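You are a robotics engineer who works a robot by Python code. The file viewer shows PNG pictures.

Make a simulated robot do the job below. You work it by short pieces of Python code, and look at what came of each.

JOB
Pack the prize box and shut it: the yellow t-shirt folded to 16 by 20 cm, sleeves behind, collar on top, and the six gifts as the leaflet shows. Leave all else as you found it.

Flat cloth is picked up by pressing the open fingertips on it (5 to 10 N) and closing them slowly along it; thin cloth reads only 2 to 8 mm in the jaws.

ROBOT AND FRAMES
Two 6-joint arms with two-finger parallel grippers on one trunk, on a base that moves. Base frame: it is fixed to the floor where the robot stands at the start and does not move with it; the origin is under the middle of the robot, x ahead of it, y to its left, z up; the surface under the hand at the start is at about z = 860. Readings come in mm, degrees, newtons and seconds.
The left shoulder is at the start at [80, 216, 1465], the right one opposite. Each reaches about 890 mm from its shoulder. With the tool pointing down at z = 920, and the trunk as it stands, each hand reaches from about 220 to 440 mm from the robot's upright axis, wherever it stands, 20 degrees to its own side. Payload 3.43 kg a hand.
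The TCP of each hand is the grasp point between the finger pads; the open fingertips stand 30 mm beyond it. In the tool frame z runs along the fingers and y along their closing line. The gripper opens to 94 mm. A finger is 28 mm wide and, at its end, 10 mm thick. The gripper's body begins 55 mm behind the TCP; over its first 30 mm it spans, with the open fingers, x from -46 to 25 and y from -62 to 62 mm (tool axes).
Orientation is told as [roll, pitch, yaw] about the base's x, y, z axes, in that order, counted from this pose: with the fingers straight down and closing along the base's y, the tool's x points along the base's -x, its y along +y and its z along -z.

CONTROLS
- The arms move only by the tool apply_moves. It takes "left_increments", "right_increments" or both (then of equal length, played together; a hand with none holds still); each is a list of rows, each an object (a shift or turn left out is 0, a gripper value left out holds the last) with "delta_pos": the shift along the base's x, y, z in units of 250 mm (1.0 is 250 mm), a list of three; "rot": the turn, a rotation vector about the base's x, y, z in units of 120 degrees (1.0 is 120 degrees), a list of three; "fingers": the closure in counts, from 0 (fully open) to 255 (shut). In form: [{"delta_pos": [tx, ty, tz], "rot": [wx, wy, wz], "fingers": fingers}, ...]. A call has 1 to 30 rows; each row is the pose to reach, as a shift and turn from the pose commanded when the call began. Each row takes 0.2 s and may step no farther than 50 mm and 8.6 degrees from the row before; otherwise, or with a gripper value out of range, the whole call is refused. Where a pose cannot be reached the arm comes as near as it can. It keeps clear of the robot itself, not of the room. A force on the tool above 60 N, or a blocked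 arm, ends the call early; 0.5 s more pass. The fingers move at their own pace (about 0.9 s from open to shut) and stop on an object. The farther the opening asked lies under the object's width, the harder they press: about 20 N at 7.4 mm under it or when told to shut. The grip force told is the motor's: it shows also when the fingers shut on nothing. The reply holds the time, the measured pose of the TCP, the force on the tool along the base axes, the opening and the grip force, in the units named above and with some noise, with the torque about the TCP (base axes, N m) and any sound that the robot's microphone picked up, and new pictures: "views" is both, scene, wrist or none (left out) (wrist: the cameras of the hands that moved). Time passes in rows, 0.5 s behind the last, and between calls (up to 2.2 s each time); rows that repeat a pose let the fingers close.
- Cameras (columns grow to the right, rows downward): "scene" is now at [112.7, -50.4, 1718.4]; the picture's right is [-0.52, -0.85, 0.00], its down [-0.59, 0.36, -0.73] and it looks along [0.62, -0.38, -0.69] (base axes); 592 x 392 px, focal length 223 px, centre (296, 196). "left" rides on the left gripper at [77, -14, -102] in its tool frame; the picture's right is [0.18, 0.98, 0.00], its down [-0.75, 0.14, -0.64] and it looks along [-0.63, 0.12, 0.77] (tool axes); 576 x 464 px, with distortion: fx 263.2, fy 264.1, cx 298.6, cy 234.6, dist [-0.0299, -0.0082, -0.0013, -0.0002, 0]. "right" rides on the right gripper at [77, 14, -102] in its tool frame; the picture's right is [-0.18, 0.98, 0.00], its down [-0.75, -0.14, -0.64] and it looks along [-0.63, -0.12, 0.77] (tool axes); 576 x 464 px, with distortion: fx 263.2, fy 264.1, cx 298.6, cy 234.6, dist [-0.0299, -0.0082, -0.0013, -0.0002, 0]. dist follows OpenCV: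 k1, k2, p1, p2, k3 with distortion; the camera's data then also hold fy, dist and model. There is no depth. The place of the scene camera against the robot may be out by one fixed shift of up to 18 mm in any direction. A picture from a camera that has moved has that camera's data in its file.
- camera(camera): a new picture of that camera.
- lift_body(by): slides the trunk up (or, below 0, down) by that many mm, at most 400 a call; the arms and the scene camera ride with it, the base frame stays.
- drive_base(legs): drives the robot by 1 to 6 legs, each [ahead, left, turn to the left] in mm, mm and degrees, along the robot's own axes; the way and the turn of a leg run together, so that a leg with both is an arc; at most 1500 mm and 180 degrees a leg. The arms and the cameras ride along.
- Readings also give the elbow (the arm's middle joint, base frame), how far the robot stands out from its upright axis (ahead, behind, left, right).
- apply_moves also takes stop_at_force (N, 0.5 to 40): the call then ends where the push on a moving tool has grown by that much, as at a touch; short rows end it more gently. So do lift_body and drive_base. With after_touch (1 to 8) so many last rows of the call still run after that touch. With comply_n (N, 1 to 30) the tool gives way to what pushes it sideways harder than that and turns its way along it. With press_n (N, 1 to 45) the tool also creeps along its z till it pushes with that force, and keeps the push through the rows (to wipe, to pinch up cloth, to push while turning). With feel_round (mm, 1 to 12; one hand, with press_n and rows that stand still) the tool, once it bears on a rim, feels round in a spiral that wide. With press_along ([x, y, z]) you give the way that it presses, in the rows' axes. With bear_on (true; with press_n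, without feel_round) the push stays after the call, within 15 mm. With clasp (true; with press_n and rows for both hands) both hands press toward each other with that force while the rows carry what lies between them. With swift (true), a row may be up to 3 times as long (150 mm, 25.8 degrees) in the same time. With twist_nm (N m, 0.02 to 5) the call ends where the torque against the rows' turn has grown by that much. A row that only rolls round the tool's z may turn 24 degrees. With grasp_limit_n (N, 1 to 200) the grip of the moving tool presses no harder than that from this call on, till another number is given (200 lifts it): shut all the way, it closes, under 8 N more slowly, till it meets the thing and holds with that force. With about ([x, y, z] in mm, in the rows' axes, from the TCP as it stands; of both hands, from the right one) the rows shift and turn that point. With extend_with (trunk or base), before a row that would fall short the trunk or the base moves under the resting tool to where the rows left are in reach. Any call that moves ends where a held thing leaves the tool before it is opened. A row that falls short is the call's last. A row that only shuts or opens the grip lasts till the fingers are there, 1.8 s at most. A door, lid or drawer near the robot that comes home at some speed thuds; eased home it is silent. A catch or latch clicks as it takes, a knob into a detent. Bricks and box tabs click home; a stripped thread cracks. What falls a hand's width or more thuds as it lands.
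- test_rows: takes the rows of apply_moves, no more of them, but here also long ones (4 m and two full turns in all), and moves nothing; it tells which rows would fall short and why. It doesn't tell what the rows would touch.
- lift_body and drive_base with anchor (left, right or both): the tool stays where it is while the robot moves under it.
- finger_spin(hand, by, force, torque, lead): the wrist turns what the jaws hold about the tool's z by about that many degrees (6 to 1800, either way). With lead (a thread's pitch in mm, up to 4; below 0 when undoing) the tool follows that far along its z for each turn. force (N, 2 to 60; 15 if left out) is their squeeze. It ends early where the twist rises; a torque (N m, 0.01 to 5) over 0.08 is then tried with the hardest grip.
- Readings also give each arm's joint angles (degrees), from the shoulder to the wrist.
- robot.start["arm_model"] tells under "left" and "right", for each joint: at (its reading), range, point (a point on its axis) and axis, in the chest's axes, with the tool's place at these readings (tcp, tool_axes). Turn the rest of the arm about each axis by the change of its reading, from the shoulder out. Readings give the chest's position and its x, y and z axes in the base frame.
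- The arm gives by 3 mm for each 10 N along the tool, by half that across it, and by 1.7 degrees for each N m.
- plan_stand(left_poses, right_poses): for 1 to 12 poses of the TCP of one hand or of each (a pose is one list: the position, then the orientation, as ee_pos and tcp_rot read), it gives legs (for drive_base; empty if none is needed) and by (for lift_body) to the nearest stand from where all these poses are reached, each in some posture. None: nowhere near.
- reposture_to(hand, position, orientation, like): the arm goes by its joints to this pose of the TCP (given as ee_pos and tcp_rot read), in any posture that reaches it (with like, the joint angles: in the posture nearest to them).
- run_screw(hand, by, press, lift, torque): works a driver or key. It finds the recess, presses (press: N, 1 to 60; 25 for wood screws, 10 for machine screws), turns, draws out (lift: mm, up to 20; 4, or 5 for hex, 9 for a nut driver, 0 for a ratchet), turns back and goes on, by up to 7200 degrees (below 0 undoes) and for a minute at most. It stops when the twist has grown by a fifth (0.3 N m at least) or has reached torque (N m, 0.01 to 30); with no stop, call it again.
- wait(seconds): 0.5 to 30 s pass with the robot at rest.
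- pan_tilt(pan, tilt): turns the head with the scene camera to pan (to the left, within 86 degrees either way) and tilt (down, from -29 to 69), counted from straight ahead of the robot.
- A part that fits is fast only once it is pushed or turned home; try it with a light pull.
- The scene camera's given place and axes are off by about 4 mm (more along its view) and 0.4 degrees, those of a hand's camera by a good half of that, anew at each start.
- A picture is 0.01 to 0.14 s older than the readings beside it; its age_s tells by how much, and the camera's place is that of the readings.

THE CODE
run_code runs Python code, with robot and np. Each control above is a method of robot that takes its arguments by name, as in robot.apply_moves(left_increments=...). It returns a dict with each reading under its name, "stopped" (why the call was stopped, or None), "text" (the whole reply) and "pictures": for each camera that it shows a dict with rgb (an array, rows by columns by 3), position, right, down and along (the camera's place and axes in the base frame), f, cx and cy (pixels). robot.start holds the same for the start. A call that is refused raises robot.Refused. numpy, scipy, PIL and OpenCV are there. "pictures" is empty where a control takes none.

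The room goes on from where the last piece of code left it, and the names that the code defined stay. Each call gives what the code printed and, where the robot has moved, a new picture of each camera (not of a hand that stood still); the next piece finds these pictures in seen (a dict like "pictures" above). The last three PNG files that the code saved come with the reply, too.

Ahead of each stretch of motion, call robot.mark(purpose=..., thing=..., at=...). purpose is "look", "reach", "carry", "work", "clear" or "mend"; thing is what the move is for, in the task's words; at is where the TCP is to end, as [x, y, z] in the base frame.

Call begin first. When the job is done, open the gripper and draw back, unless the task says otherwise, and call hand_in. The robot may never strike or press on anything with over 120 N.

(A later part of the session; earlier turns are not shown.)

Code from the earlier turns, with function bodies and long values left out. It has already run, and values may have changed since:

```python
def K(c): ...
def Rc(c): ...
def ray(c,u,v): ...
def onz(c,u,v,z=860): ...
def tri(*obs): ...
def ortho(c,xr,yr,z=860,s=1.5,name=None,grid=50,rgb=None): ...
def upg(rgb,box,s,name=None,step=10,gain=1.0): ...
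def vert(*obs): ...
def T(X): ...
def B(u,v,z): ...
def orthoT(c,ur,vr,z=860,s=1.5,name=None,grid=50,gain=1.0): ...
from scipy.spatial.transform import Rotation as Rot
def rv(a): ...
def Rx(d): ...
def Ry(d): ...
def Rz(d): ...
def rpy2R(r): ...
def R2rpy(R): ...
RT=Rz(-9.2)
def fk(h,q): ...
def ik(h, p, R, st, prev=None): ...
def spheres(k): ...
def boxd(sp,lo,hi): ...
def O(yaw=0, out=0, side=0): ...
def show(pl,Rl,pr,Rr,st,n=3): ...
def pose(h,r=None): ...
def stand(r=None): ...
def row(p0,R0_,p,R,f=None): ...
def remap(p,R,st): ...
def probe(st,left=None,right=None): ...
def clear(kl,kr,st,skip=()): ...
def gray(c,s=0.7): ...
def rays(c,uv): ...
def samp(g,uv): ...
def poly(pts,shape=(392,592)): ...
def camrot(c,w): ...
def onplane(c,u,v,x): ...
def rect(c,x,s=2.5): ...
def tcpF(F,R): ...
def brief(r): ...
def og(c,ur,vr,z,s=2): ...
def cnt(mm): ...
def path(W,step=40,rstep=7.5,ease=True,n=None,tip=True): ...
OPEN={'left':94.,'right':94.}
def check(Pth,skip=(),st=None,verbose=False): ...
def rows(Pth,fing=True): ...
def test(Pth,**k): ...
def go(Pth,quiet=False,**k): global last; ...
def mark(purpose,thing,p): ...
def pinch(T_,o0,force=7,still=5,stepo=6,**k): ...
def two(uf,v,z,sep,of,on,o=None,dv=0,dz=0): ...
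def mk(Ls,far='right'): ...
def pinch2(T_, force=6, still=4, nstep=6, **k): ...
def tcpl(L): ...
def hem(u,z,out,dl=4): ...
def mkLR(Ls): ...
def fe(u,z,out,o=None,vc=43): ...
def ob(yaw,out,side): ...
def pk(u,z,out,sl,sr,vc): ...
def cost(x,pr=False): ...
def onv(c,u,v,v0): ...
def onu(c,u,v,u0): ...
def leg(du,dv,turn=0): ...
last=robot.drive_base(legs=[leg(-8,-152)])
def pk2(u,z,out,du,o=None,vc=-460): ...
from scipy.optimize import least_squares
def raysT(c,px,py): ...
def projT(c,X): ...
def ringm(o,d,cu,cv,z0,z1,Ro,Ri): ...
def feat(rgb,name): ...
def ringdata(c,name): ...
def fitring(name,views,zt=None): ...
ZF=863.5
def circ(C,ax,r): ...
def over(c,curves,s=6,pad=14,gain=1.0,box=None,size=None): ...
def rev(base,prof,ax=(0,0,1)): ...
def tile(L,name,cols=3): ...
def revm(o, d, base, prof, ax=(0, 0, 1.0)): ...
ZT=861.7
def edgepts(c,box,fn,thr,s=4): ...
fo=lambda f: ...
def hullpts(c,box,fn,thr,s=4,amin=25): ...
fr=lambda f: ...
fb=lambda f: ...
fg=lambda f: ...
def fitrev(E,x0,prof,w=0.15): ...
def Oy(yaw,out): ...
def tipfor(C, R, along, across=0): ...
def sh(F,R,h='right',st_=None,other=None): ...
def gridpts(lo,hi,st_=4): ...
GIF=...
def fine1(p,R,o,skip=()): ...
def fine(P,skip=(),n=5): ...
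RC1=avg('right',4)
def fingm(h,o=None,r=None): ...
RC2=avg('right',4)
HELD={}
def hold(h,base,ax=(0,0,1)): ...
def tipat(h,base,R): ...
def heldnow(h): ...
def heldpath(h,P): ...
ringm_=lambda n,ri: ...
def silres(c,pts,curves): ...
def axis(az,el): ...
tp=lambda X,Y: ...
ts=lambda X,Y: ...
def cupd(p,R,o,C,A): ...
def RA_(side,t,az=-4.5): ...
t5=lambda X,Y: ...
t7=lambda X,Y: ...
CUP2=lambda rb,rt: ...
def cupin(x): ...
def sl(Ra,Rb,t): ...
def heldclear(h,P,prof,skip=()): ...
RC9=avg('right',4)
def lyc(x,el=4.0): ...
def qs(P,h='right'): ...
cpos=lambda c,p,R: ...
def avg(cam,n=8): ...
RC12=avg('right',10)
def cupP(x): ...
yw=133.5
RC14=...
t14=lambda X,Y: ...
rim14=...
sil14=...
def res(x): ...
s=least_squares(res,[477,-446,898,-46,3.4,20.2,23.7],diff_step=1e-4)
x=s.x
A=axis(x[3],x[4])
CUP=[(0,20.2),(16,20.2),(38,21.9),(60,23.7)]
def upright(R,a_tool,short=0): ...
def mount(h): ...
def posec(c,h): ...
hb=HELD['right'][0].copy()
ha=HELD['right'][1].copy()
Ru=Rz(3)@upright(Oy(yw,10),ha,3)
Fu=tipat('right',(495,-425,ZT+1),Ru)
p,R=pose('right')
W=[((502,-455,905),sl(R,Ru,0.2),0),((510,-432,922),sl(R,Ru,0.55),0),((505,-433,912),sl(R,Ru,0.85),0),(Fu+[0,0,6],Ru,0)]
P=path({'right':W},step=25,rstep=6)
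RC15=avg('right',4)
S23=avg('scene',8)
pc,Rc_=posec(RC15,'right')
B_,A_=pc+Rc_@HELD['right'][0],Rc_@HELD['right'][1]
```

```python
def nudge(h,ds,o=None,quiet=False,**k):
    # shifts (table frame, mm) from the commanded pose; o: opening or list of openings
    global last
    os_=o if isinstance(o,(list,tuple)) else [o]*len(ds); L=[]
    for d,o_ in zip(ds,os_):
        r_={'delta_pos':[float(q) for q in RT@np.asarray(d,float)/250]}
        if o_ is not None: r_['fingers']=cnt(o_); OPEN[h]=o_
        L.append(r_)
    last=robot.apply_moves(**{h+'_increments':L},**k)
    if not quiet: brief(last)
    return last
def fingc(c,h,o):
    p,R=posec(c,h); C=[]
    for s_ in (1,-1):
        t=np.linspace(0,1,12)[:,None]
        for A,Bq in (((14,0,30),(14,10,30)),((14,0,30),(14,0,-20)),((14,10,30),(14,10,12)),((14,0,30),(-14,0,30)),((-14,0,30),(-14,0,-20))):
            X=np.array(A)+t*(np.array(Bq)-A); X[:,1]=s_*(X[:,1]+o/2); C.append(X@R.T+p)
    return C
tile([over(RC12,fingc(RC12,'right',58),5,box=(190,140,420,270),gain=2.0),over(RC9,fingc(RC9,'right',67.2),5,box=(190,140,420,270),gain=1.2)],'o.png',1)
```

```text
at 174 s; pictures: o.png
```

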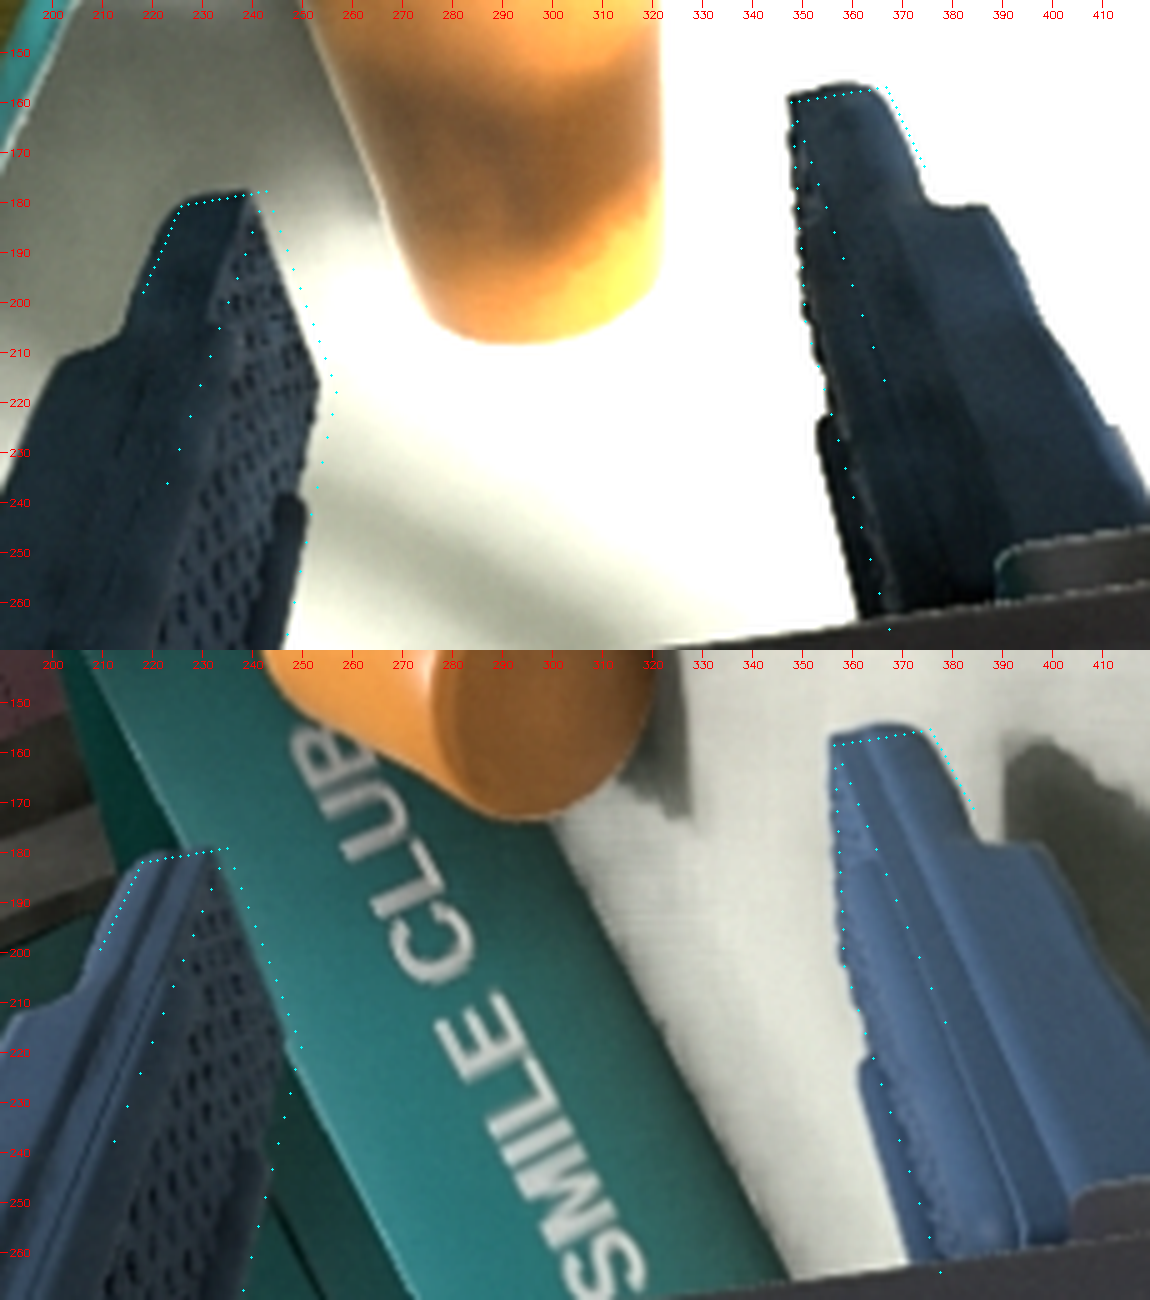

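```python
nudge('right',[(0,0,-3),(0,0,-5),(0,0,-6.5),(0,0,-7)],stop_at_force=5)
mark('mend','cup',(472,-424,965))
p,R=pose('right'); F0=p+30*R[:,2]
Rp=O(90,4.5,0); Cu=np.array([496.5,-424.3,ZT]); GIF['cup']=[Cu[0],Cu[1],23.7,922]
W=[(F0-14*R[:,2]+[0,0,14],R,64),(F0-20*R[:,2]+[0,0,48],sl(R,Rp,0.15),60),((488,-415,962),sl(R,Rp,0.6),36),((474.5,-424,942),Rp,22)]
P=path({'right':W},step=32,rstep=8)
P['right']=[(p,R,62)]+P['right']
qs(P); test(P); fine(P)
```

```text
t=174.8 stopped=None stand=[ 120.5 -217.4    9.4 1464.4]
 left: tcp [641.7 129.8 988.4] tip [650.4 129.8 959.7] rpyT [  0.2 -16.9  -0.3] F [0.5, 0.1, -0.2] open 59.6 grip 0.1 q [6.4, 13.9, 0.0, 94.2, 4.5, -91.8, -15.6]
 right: tcp [ 484.1 -413.5  900.9] tip [ 505.  -433.6  893. ] rpyT [  1.5  74.7 137.6] F [3.8, 1.4, 2.6] open 45.6 grip 7.0 q [-43.2, -22.0, 0.0, 88.7, -73.3, -90.0, -66.2]
 right joints allow a turn about the tool's z of: [230.0, -100.0]
1 [ 505. -434.  893.] [-43. -22.   0.  89. -73. -90. -66.] W [ 342. -276.  955.] E [ 174. -497. 1114.]
2 [ 496. -425.  907.] [-47. -23.   0.  92. -72. -94. -68.] W [ 333. -268.  969.] E [ 176. -505. 1116.]
3 [ 492. -421.  934.] [-47. -24.   0. 102. -68. -97. -72.] W [ 338. -263. 1013.] E [ 170. -514. 1119.]
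4 [ 491. -420.  947.] [-44. -25.   0. 109. -63. -97. -75.] W [ 350. -264. 1051.] E [ 162. -513. 1121.]
5 [ 490. -419.  952.] [-40. -25.   0. 114. -57. -97. -77.] W [ 363. -268. 1080.] E [ 156. -508. 1121.]
6 [ 490. -417.  957.] [-36. -25.   0. 119. -51. -98. -78.] W [ 377. -275. 1106.] E [ 151. -501. 1120.]
7 [ 489. -416.  960.] [-30. -24.   0. 123. -44. -98. -80.] W [ 391. -286. 1130.] E [ 146. -491. 1119.]
8 [ 489. -415.  962.] [-25. -24.   0. 126. -37. -99. -82.] W [ 405. -301. 1149.] E [ 142. -480. 1118.]
9 [ 488. -415.  962.] [-19. -23.   0. 128. -30. -99. -84.] W [ 419. -319. 1165.] E [ 140. -468. 1116.]
10 [ 486. -416.  960.] [ -12.  -22.    0.  130.  -23. -100.  -86.] W [ 431. -341. 1176.] E [ 138. -455. 1115.]
11 [ 483. -418.  956.] [  -5.  -22.    0.  131.  -15. -101.  -88.] W [ 441. -365. 1181.] E [ 138. -442. 1114.]
12 [ 479. -420.  950.] [   3.  -21.    0.  130.   -8. -102.  -90.] W [ 449. -392. 1182.] E [ 139. -428. 1113.]
13 [ 476. -423.  945.] [   8.  -21.    0.  129.   -2. -103.  -91.] W [ 454. -414. 1179.] E [ 141. -419. 1112.]
14 [ 474. -424.  942.] [  11.  -20.    0.  129.    0. -104.  -92.] W [ 456. -424. 1176.] E [ 143. -414. 1112.]
rows 14 margins {'right': (np.float64(11.2), 13, [11.0, -20.0, 0.0, 129.0, 0.0, -104.0, -92.0])} jump 10 [('r-table', (17, 0)), ('l-switch', (50, 0)), ('r-post', (51, 13)), ('l-wallL', (59, 0))]
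every row is in reach
 fine right [('cup', (5.6, 1)), ('floor', (8.6, 0)), ('front', (21.9, 0)), ('div', (39.3, 0)), ('red', (40.9, 1))]
at 175 s; pictures: scene, right
```

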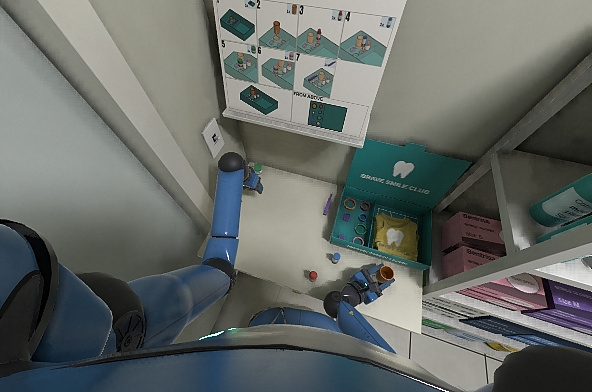

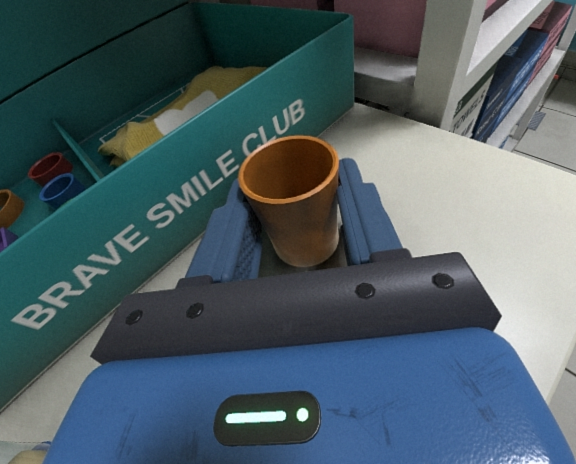

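```python
P['right']=[P['right'][0]]+P['right']
go(P)
RC16=avg('right',6)
tile([over(RC16,rev(Cu,CUP)+fingc(RC16,'right',last['right_opening']),5,box=(170,50,370,250),gain=1.3)],'o.png')
```

```text
t=178.7 stopped=None stand=[ 120.4 -217.4    9.4 1464.4]
 left: tcp [641.6 129.8 988.4] tip [650.3 129.8 959.7] rpyT [  0.2 -16.9  -0.3] F [0.7, 0.1, 0.5] open 59.6 grip 0.1 q [6.4, 13.9, 0.0, 94.2, 4.5, -91.8, -15.6]
 right: tcp [ 472.1 -424.2  971.3] tip [ 474.5 -424.   941.4] rpyT [-4.7 -0.3 90.1] F [1.3, 0.4, -0.1] open 22.8 grip 0.0 q [11.9, -20.7, 0.0, 128.8, 0.5, -103.4, -92.2]
 right joints allow a turn about the tool's z of: [260.0, -80.0]
at 179 s; pictures: scene, right, o.png
```

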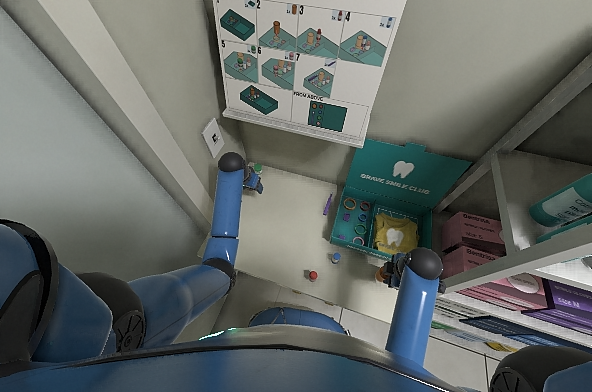

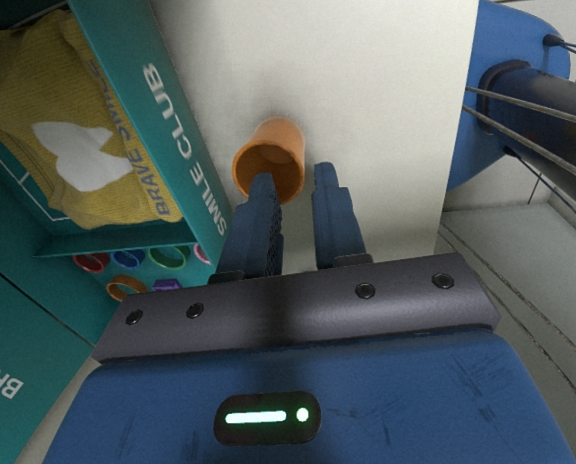

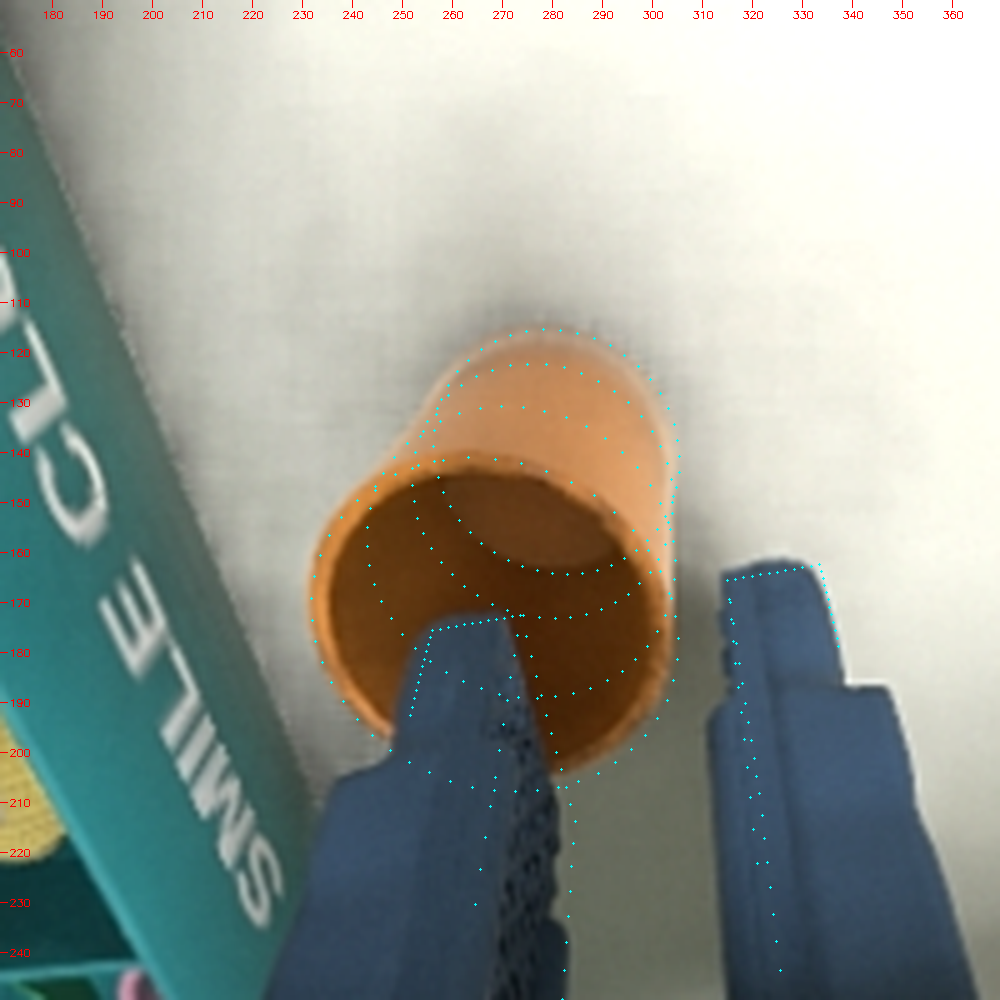

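```python
def fitcup(c,box,x0,zb=ZT,thr=0.14,excl=None,free_tilt=False):
    e=hullpts(c,box,lambda f:(f[...,0]-f[...,2])/(f.sum(-1)+12),thr)
    if excl: e=e[~excl(e)]
    s=least_squares(lambda x:silres(c,e,rev((x[0],x[1],zb),CUP)),x0,diff_step=1e-5,loss='soft_l1'); return s.x,np.std(s.fun)
xc,sd=fitcup(RC16,(225,108,312,210),[496,-424]); print(xc,sd)
Cu=np.array([xc[0]-1.1,xc[1],ZT])
Fp=Cu+[-18.6,0,43]
P=path({'right':[(Fp-20*Rp[:,2],Rp,19),(Fp,Rp,18)]},step=16)
go(P,stop_at_force=7)
if not last['stopped']:
    nudge('right',[(0,0,0)],0,grasp_limit_n=10)
    RC17=avg('right',6)
    tile([over(RC17,rev(Cu+[1.1,0,0],CUP),5,box=(180,100,360,280),gain=1.4)],'o.png')
```

```text
[ 498.04125146 -423.02042515] 1.3355272543673786
t=180.6 stopped=None stand=[ 120.5 -217.5    9.4 1464.4]
 left: tcp [641.7 129.7 988.4] tip [650.4 129.7 959.7] rpyT [  0.2 -16.9  -0.3] F [0.8, 0.2, 0.2] open 59.6 grip 0.0 q [6.4, 13.9, 0.0, 94.2, 4.5, -91.8, -15.6]
 right: tcp [ 475.9 -423.4  934.1] tip [ 478.2 -423.6  904.2] rpyT [-4.3  0.4 90.1] F [1.2, 0.6, 1.1] open 19.6 grip 0.1 q [11.1, -20.7, 0.0, 122.1, -0.3, -97.0, -91.5]
 right joints allow a turn about the tool's z of: [260.0, -80.0]
t=181.8 stopped=None stand=[ 120.4 -217.4    9.4 1464.4]
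 left: tcp [641.6 129.8 988.4] tip [650.3 129.8 959.7] rpyT [  0.2 -16.9  -0.3] F [0.8, 0.1, 0.2] open 59.6 grip 0.1 q [6.4, 13.9, 0.0, 94.2, 4.5, -91.8, -15.6]
 right: tcp [ 476.1 -423.3  934.4] tip [ 478.4 -423.5  904.5] rpyT [-4.3  0.4 90.1] F [1.2, 1.1, 1.3] open 8.0 grip 14.1 q [11.0, -20.6, 0.0, 122.1, -0.3, -97.2, -91.5]
 right joints allow a turn about the tool's z of: [260.0, -80.0]
at 182 s; pictures: scene, right, o.png
```

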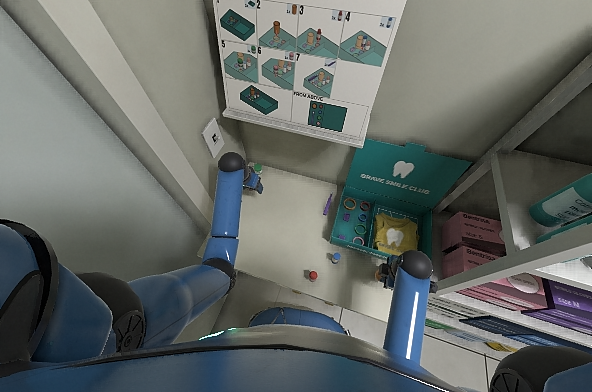

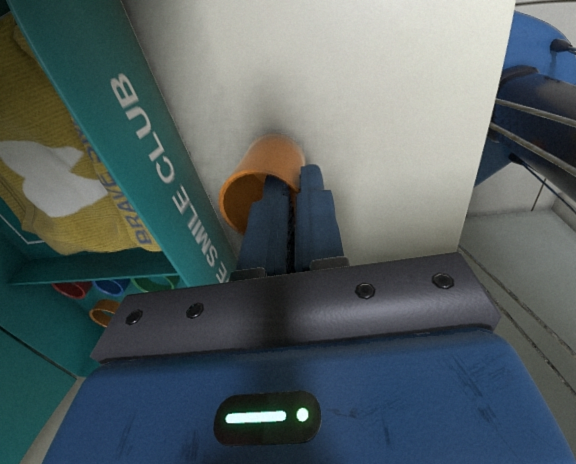

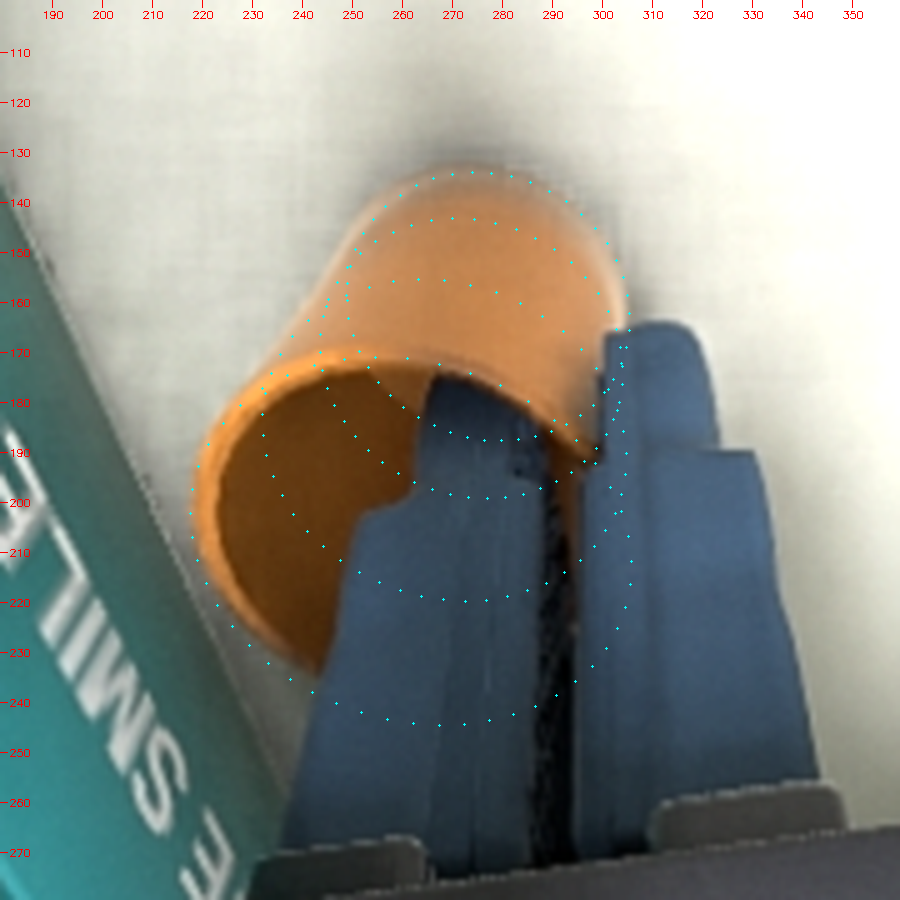

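```python
GIF.pop('cup',None)
pc,Rc_=posec(RC17,'right'); Bc=np.array([xc[0],xc[1]-1.2,ZT]); HELD['right']=(Rc_.T@(Bc-pc),Rc_.T@np.array([0,0,1.])); print(HELD['right'])
mark('carry','cup',tipat('right',(752,-259,ZF),Rp)-30*Rp[:,2])
nudge('right',[(0,0,5),(0,1,14),(0,3,24)])
RC18=avg('right',4)
tile([upg(c_['rgb'],(205,120,345,260),5,gain=1.2) for c_ in (RC17,RC18)],'o.png',2)
Rq=O(90,12,0)
W=[((500,-417,925),O(90,8,0)),((520,-400,955),Rq),((580,-358,960),Rq),((670,-300,945),O(90,9,0)),((738,-266,912),O(90,5.5,0)),((752,-259.5,887),Rp)]
P=path({'right':[(tipat('right',w,R_),R_,0) for w,R_ in W]},step=32)
test(P); fine({'right':[(p_,R_,8) for p_,R_,o in P['right']]}); heldclear('right',P,CUP)
```

```text
(array([  1.31235438, -15.59805429,  73.78465317]), array([ 0.00856385, -0.07528236, -0.99712285]))
t=182.7 stopped=None stand=[ 120.5 -217.4    9.4 1464.4]
 left: tcp [641.7 129.8 988.3] tip [650.4 129.8 959.6] rpyT [  0.2 -16.9  -0.3] F [0.7, 0.3, 0.4] open 59.6 grip 0.0 q [6.4, 13.9, 0.0, 94.2, 4.5, -91.8, -15.6]
 right: tcp [ 475.8 -419.7  958.5] tip [ 478.1 -419.9  928.6] rpyT [-4.3  0.4 90.1] F [1.6, 0.4, -0.8] open 8.0 grip 14.0 q [10.1, -20.3, 0.0, 126.2, -0.4, -101.6, -90.6]
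 right joints allow a turn about the tool's z of: [260.0, -80.0]
rows 14 margins {'right': (np.float64(6.1), 6, [-6.0, -1.0, 0.0, 121.0, -3.0, -109.0, -76.0])} jump 9 [('r-lid2', (3, 13)), ('r-ledge', (10, 11)), ('r-lid1', (10, 13)), ('r-lid3', (31, 12))]
every row is in reach
 fine right [('lid', (12.6, 13)), ('left', (23.7, 13)), ('back', (41.4, 13)), ('Rorange', (50.8, 13)), ('rwall', (51.8, 13))]
 held [('left', (17.4, 13)), ('back', (18.7, 13)), ('front', (23.0, 4)), ('floor', (24.8, 13)), ('div', (43.6, 6))]
at 183 s; pictures: scene, right, o.png
```

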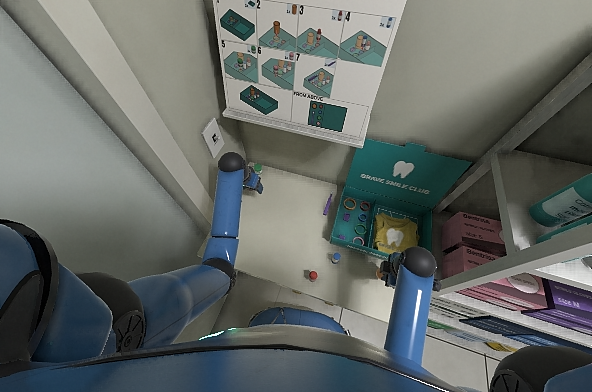

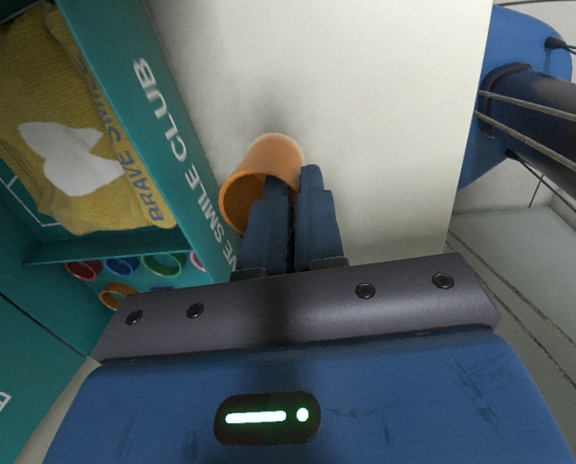

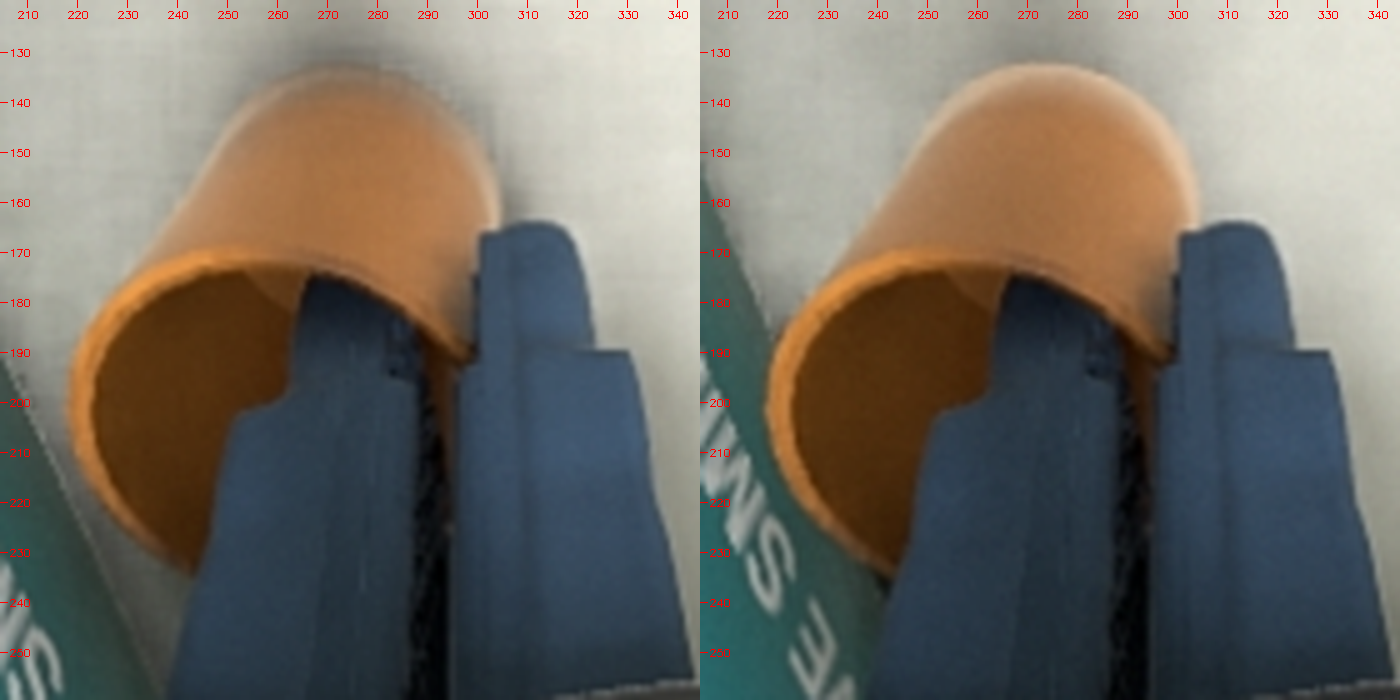

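```python
W=[((500,-417,925),O(90,8,0)),((522,-403,953),Rq),((585,-368,956),Rq),((668,-320,925),O(90,9,0)),((732,-278,897),O(90,5.5,0)),((752,-259.5,885),Rp)]
P=path({'right':[(tipat('right',w,R_),R_,0) for w,R_ in W]},step=32)
test(P); fine({'right':[(p_,R_,8) for p_,R_,o in P['right']]}); heldclear('right',P,CUP)
go(P)
RC19=avg('right',6); pc,Rc_=posec(RC19,'right'); B_,A_=pc+Rc_@HELD['right'][0],Rc_@HELD['right'][1]; print(B_,A_)
tile([over(RC19,rev(B_,CUP,A_)[:1]+rev(B_,CUP,A_)[-1:]+ringm_('orange',22),6,box=(200,85,350,245),gain=1.8)],'o.png')
```

```text
rows 13 margins {'right': (np.float64(7.2), 4, [-1.0, -8.0, 0.0, 128.0, -2.0, -108.0, -81.0])} jump 9 [('r-lid2', (3, 12)), ('r-lid1', (9, 12)), ('r-ledge', (29, 11)), ('r-lid3', (34, 12))]
every row is in reach
 fine right [('lid', (12.4, 12)), ('left', (23.7, 12)), ('back', (40.8, 12)), ('Rorange', (48.8, 12)), ('rwall', (51.8, 12))]
 held [('left', (17.4, 12)), ('front', (18.3, 4)), ('back', (18.7, 12)), ('div', (19.7, 7)), ('floor', (22.8, 12))]
t=185.6 stopped=None stand=[ 120.7 -217.3    9.4 1464.4]
 left: tcp [641.8 129.8 988.2] tip [650.5 129.8 959.5] rpyT [  0.2 -16.9  -0.3] F [1.0, 2.2, -1.7] open 59.6 grip 0.1 q [6.4, 13.9, 0.0, 94.2, 4.5, -91.8, -15.6]
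 right: tcp [ 730.6 -258.6  956.9] tip [ 733.  -258.6  927. ] rpyT [-4.5  0.  89.8] F [0.5, 0.3, -0.1] open 7.6 grip 14.0 q [-8.6, 24.6, 0.0, 74.0, -1.4, -94.4, -71.7]
 right joints allow a turn about the tool's z of: [240.0, -100.0]
[ 752.69996761 -259.24702806  884.18070061] [-0.0039288  -0.00693454  0.9999992 ]
at 186 s; pictures: scene, right, o.png
```

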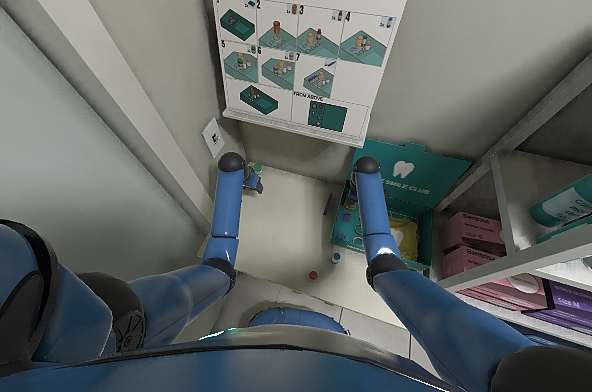

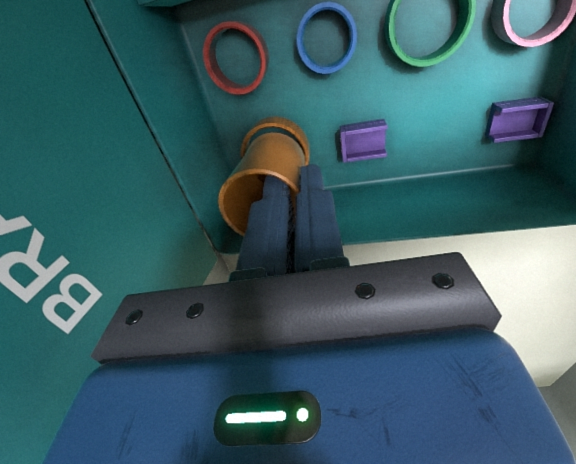

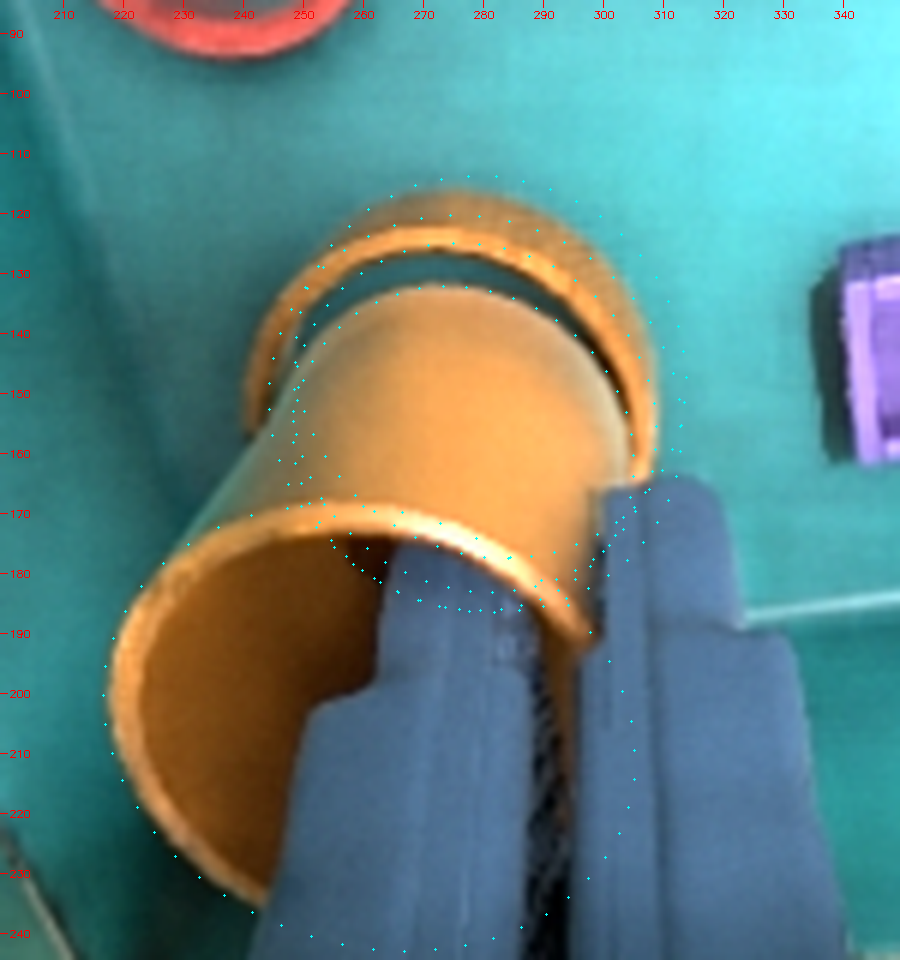

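```python
t19=lambda X,Y:(200+X/6-0.5,85+Y/6-0.5)
ring_sil=[t19(*q) for q in [(244,410),(250,365),(275,305),(330,240),(390,203),(450,191),(510,200),(570,235),(620,290),(650,360),(660,420),(655,460)]]
ring_in=[t19(*q) for q in [(310,300),(360,264),(430,249),(500,262),(560,300),(610,360),(634,430)]]
cup_b=[t19(*q) for q in [(300,365),(335,325),(385,295),(440,284),(500,296),(560,335),(603,390),(622,450)]]
cup_r=[t19(*q) for q in [(111,690),(125,620),(180,555),(260,512),(350,501),(450,518),(540,570),(125,780),(180,855),(240,895)]]
s=least_squares(lambda x:np.r_[silres(RC19,ring_sil,rev((x[0],x[1],0),[(ZF,x[2]),(878,x[2])])),silres(RC19,ring_in,rev((x[0],x[1],0),[(878,x[3]),(878.01,x[3])]))],[754,-259,25,22],diff_step=1e-5); print('ring',s.x.round(1),np.std(s.fun).round(2)); rg=s.x
s=least_squares(lambda x:np.r_[silres(RC19,cup_b,rev((x[0],x[1],B_[2]),[(0,x[2]-1),(1,x[2]),(16,x[2])])),silres(RC19,cup_r,rev((x[3],x[4],B_[2]),[(59.5,x[5]),(60,x[5])]))],[752,-259,20,752,-259,23.7],diff_step=1e-5); print('cup',s.x.round(1),np.std(s.fun).round(2)); cb=s.x
print('shift',rg[:2]-cb[:2])
for n in ('red','blue'): print(n,fitring(n,[RC19]))
```

```text
ring [ 755.7 -258.7   25.    23. ] 0.4
cup [ 753.5 -260.2   19.8  751.8 -259.7   23.8] 0.31
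shift [2.19764479 1.49770593]
red (array([ 765.4, -322.4,  875.4,   19. ,   15.5]), 1, 0.13)
blue None
at 186 s; pictures: none, as the robot has not moved
```

```python
d=np.array([2.2,1.2,0])
nudge('right',[d+[0,0,-2],d+[0,0,-7],d+[0,0,-12],d+[0,0,-17],d+[0,0,-20.5],d+[0,0,-22]],stop_at_force=5)
RC20=avg('right',4); pc,Rc_=posec(RC20,'right'); B_,A_=pc+Rc_@HELD['right'][0],Rc_@HELD['right'][1]; print(B_,A_)
tile([over(RC20,rev(B_,CUP,A_)[-1:],6,box=(200,100,350,260),gain=1.5)],'o.png')
```

```text
t=187.4 stopped=stopped in row 6 (right hand): the force on the tool changed by as much as was asked; the commanded pose now lies on the row's line, as far along as the tool got stand=[ 120.5 -217.5    9.4 1464.3]
 left: tcp [641.6 129.7 988.3] tip [650.3 129.7 959.6] rpyT [  0.2 -16.9  -0.3] F [-0.6, 1.1, -1.6] open 59.6 grip 0.1 q [6.4, 13.9, 0.0, 94.2, 4.5, -91.8, -15.6]
 right: tcp [ 732.8 -258.2  938.5] tip [ 735.2 -258.2  908.6] rpyT [-4.5  0.  89.8] F [0.6, -0.2, 1.4] open 7.6 grip 13.6 q [-8.6, 25.0, 0.0, 70.1, -1.4, -90.8, -71.6]
 right joints allow a turn about the tool's z of: [240.0, -100.0]
 stopped in row 6 (right hand): the force on the tool changed by as much as was asked; the commanded pose now lies on the row's line, as far along as the tool got
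[ 755.03015931 -258.68584823  865.82411881] [-0.00443223 -0.00693903  0.99987732]
at 187 s; pictures: scene, right, o.png
```

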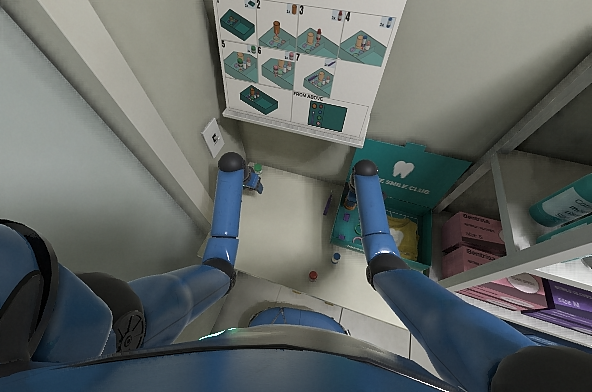

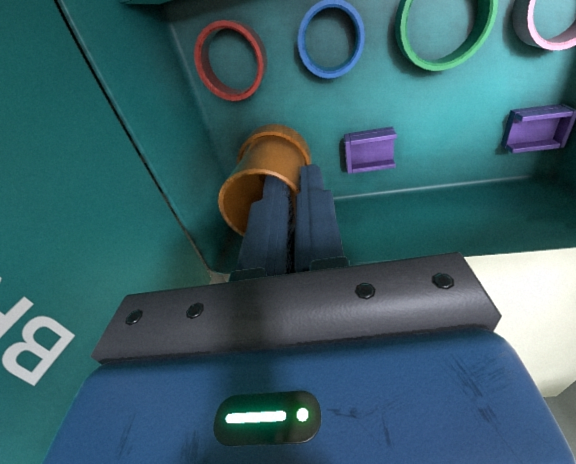

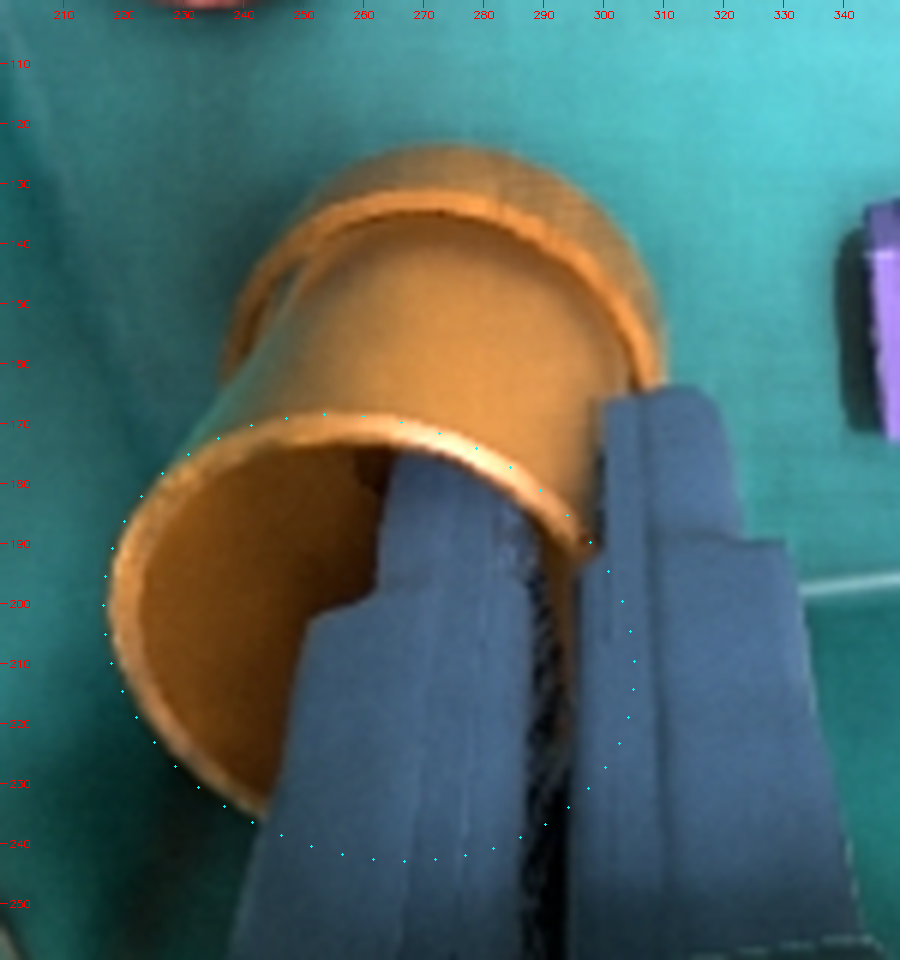

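```python
ZF=865.5; GIF['cup']=[754.5,-259,23.7,925.5]
RING={'orange':(754,-259,25),'red':(764.2,-322,18.8),'blue':(708.3,-322,16.8),'green':(652.6,-322,22.2),'pink':(597,-322,21.2)}
p,R=pose('right'); F0=p+30*R[:,2]
Rr=Oy(40,15); Fr=tipfor((413,-191.5,ZT+53),Rr,7.5)
W=[(F0-26*R[:,2],R,18),((700,-262,955),sl(R,Rr,0.1),20),((560,-240,966),sl(R,Rr,0.55),30),((440,-205,958),sl(R,Rr,0.95),36),(Fr-36*Rr[:,2],Rr,36)]
P=path({'right':W},step=42)
P['right']=[(p,R,18)]+P['right']
test(P); fine({'right':P['right'][3:]}); print([(p_+30*R_[:,2]).round().tolist() for p_,R_,o in P['right'][:4]])
mark('clear','cup',F0-56*R[:,2])
P1={'right':P['right'][:1]}
mark('reach','red tooth gel',Fr-30*Rr[:,2])
go(P)
RR1=avg('right',6); S24=avg('scene',6)
RED=[(0,14),(42,14),(42,9.7),(60,9.7)]; BLUE=[(0,12),(58,12)]
tile([over(RR1,rev((413,-191.5,ZT),RED),6,size=70,gain=1.3),upg(S24['rgb'],(330,180,385,235),15)],'o.png')
```

```text
rows 12 margins {'right': (np.float64(9.4), 5, [-15.0, 3.0, 0.0, 111.0, 2.0, -106.0, -42.0])} jump 12 [('r-lid1', (-5, 0)), ('r-lid2', (1, 0)), ('r-ledge', (14, 2)), ('r-lid3', (31, 1))]
every row is in reach
 fine right [('redcap', (22.2, 8)), ('front', (27.1, 2)), ('left', (30.8, 2)), ('red', (37.0, 8)), ('blue', (40.3, 5))]
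[[735.0, -258.0, 909.0], [734.0, -258.0, 932.0], [705.0, -262.0, 954.0], [667.0, -260.0, 960.0]]
t=190.7 stopped=None stand=[ 120.7 -217.4    9.4 1464.4]
 left: tcp [641.8 129.8 988.3] tip [650.5 129.8 959.6] rpyT [  0.2 -16.9  -0.3] F [0.9, 0.6, 0.3] open 59.6 grip 0.0 q [6.4, 13.9, 0.0, 94.2, 4.5, -91.8, -15.6]
 right: tcp [ 401.7 -200.6  971. ] tip [ 407.7 -195.7  942. ] rpyT [ -0.2 -14.9  40. ] F [3.3, 0.0, -0.4] open 36.0 grip 0.2 q [-45.9, -20.7, 0.0, 127.6, -4.1, -92.5, 14.8]
 right joints allow a turn about the tool's z of: [150.0, -180.0]
at 191 s; pictures: scene, right, o.png
```

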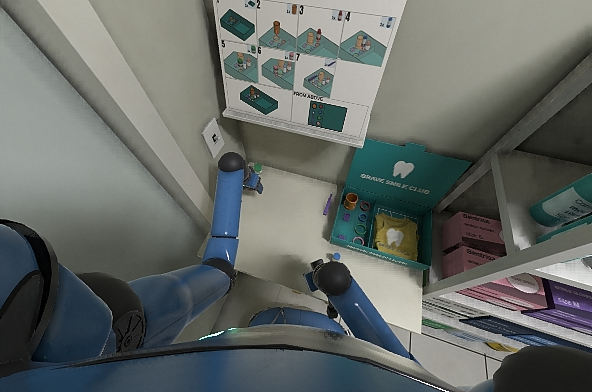

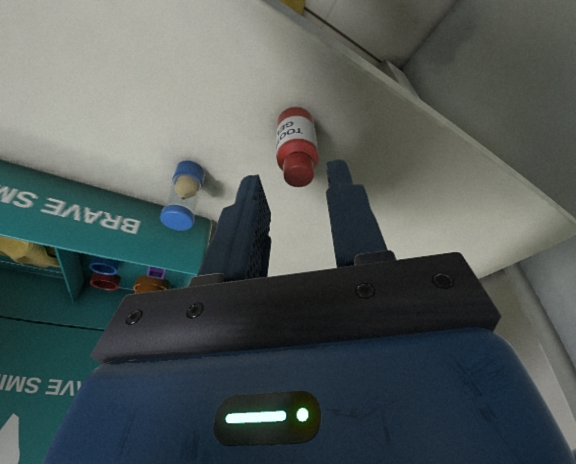

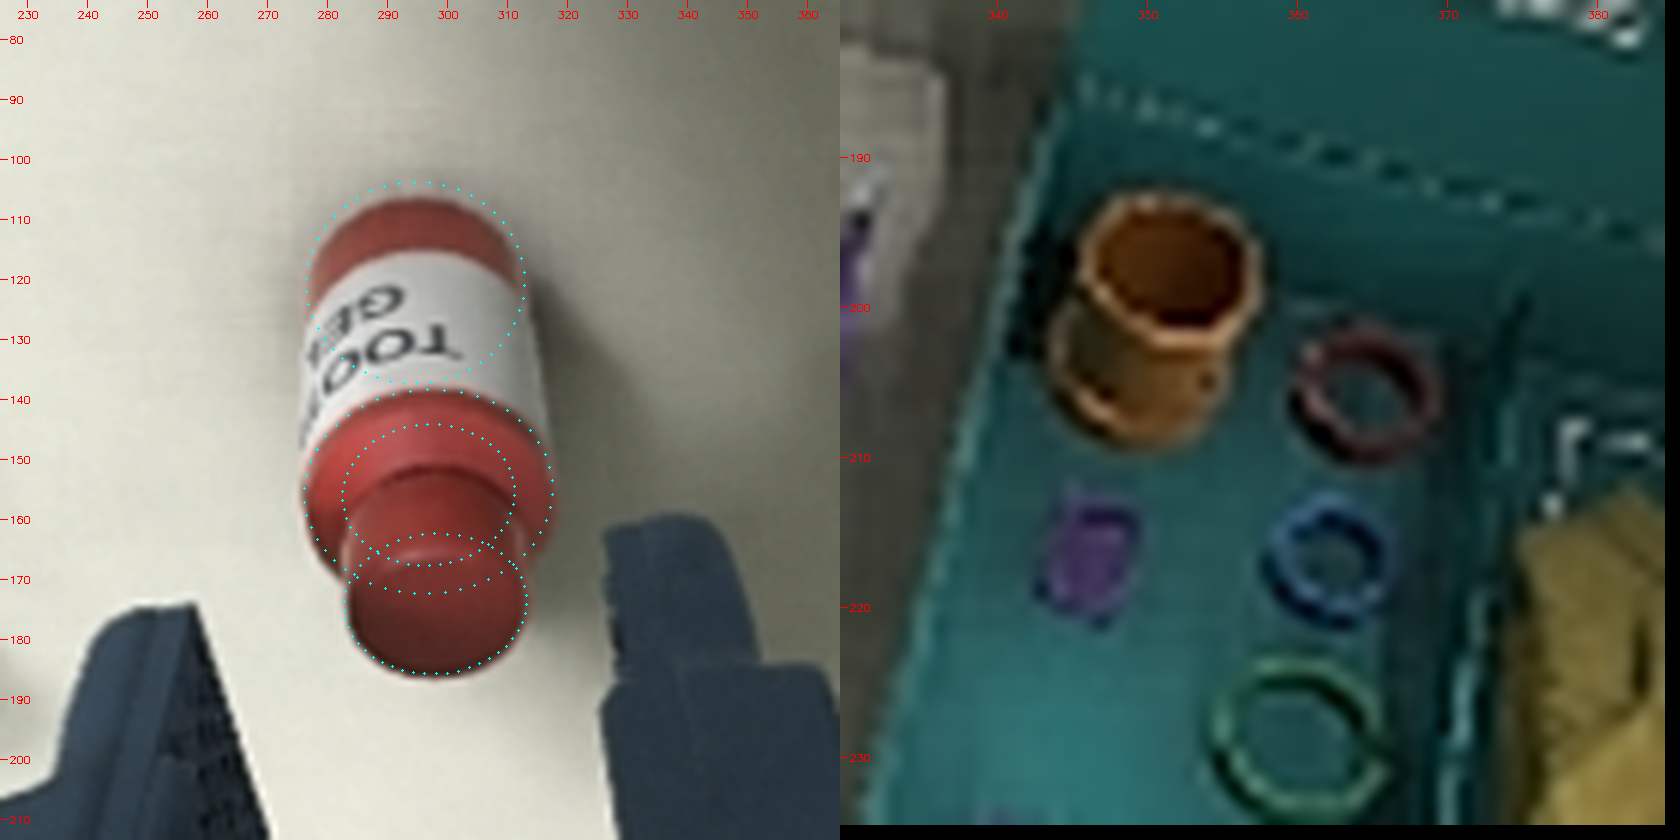

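```python
e1=hullpts(RR1,(268,98,325,192),fr,0.10); e2=hullpts(RC2,(450,120,532,226),fr,0.10)
RP=lambda x:[(0,x[2]-1),(1,x[2]),(x[3],x[2]),(x[4],x[5]),(x[6]-1,x[5]),(x[6],x[5]-1)]
tr=lambda X,Y:(226+X/6-0.5,74+Y/6-0.5)
def res(x):
    C=rev((x[0],x[1],ZT),RP(x)); C2=rev((x[0]+x[7],x[1]+x[8],ZT),RP(x))
    return np.r_[silres(RR1,e1,C),silres(RC2,e2,C2),x[7:9]*1.0,3*silres(RR1,[tr(435,465),tr(385,476),tr(485,477)],C[3:4]+[C[3]+[0,0,.01]])]
s=least_squares(res,[414,-191,14,40,47,9.7,59,0,0],diff_step=1e-4,loss='soft_l1'); x=s.x; print(x.round(1),np.std(s.fun).round(2))
RED=RP(x); xr=x
tile([over(RR1,rev((x[0],x[1],ZT),RED),6,size=55,gain=1.3),over(RC2,rev((x[0]+x[7],x[1]+x[8],ZT),RED),6,size=55,gain=1.3)],'o.png')
e1=hullpts(RR1,(155,152,212,236),fb,0.14)
tile([over(RR1,rev((499,-255.5,ZT),BLUE),6,size=55,gain=1.3),over(RC1,rev((499,-255.5,ZT),BLUE),6,size=55,gain=1.3)],'o2.png')
```

```text
[ 414.3 -190.5   13.8   43.8   46.8    9.7   59.4    0.    -5.2] 0.59
at 191 s; pictures: o.png, o2.png
```

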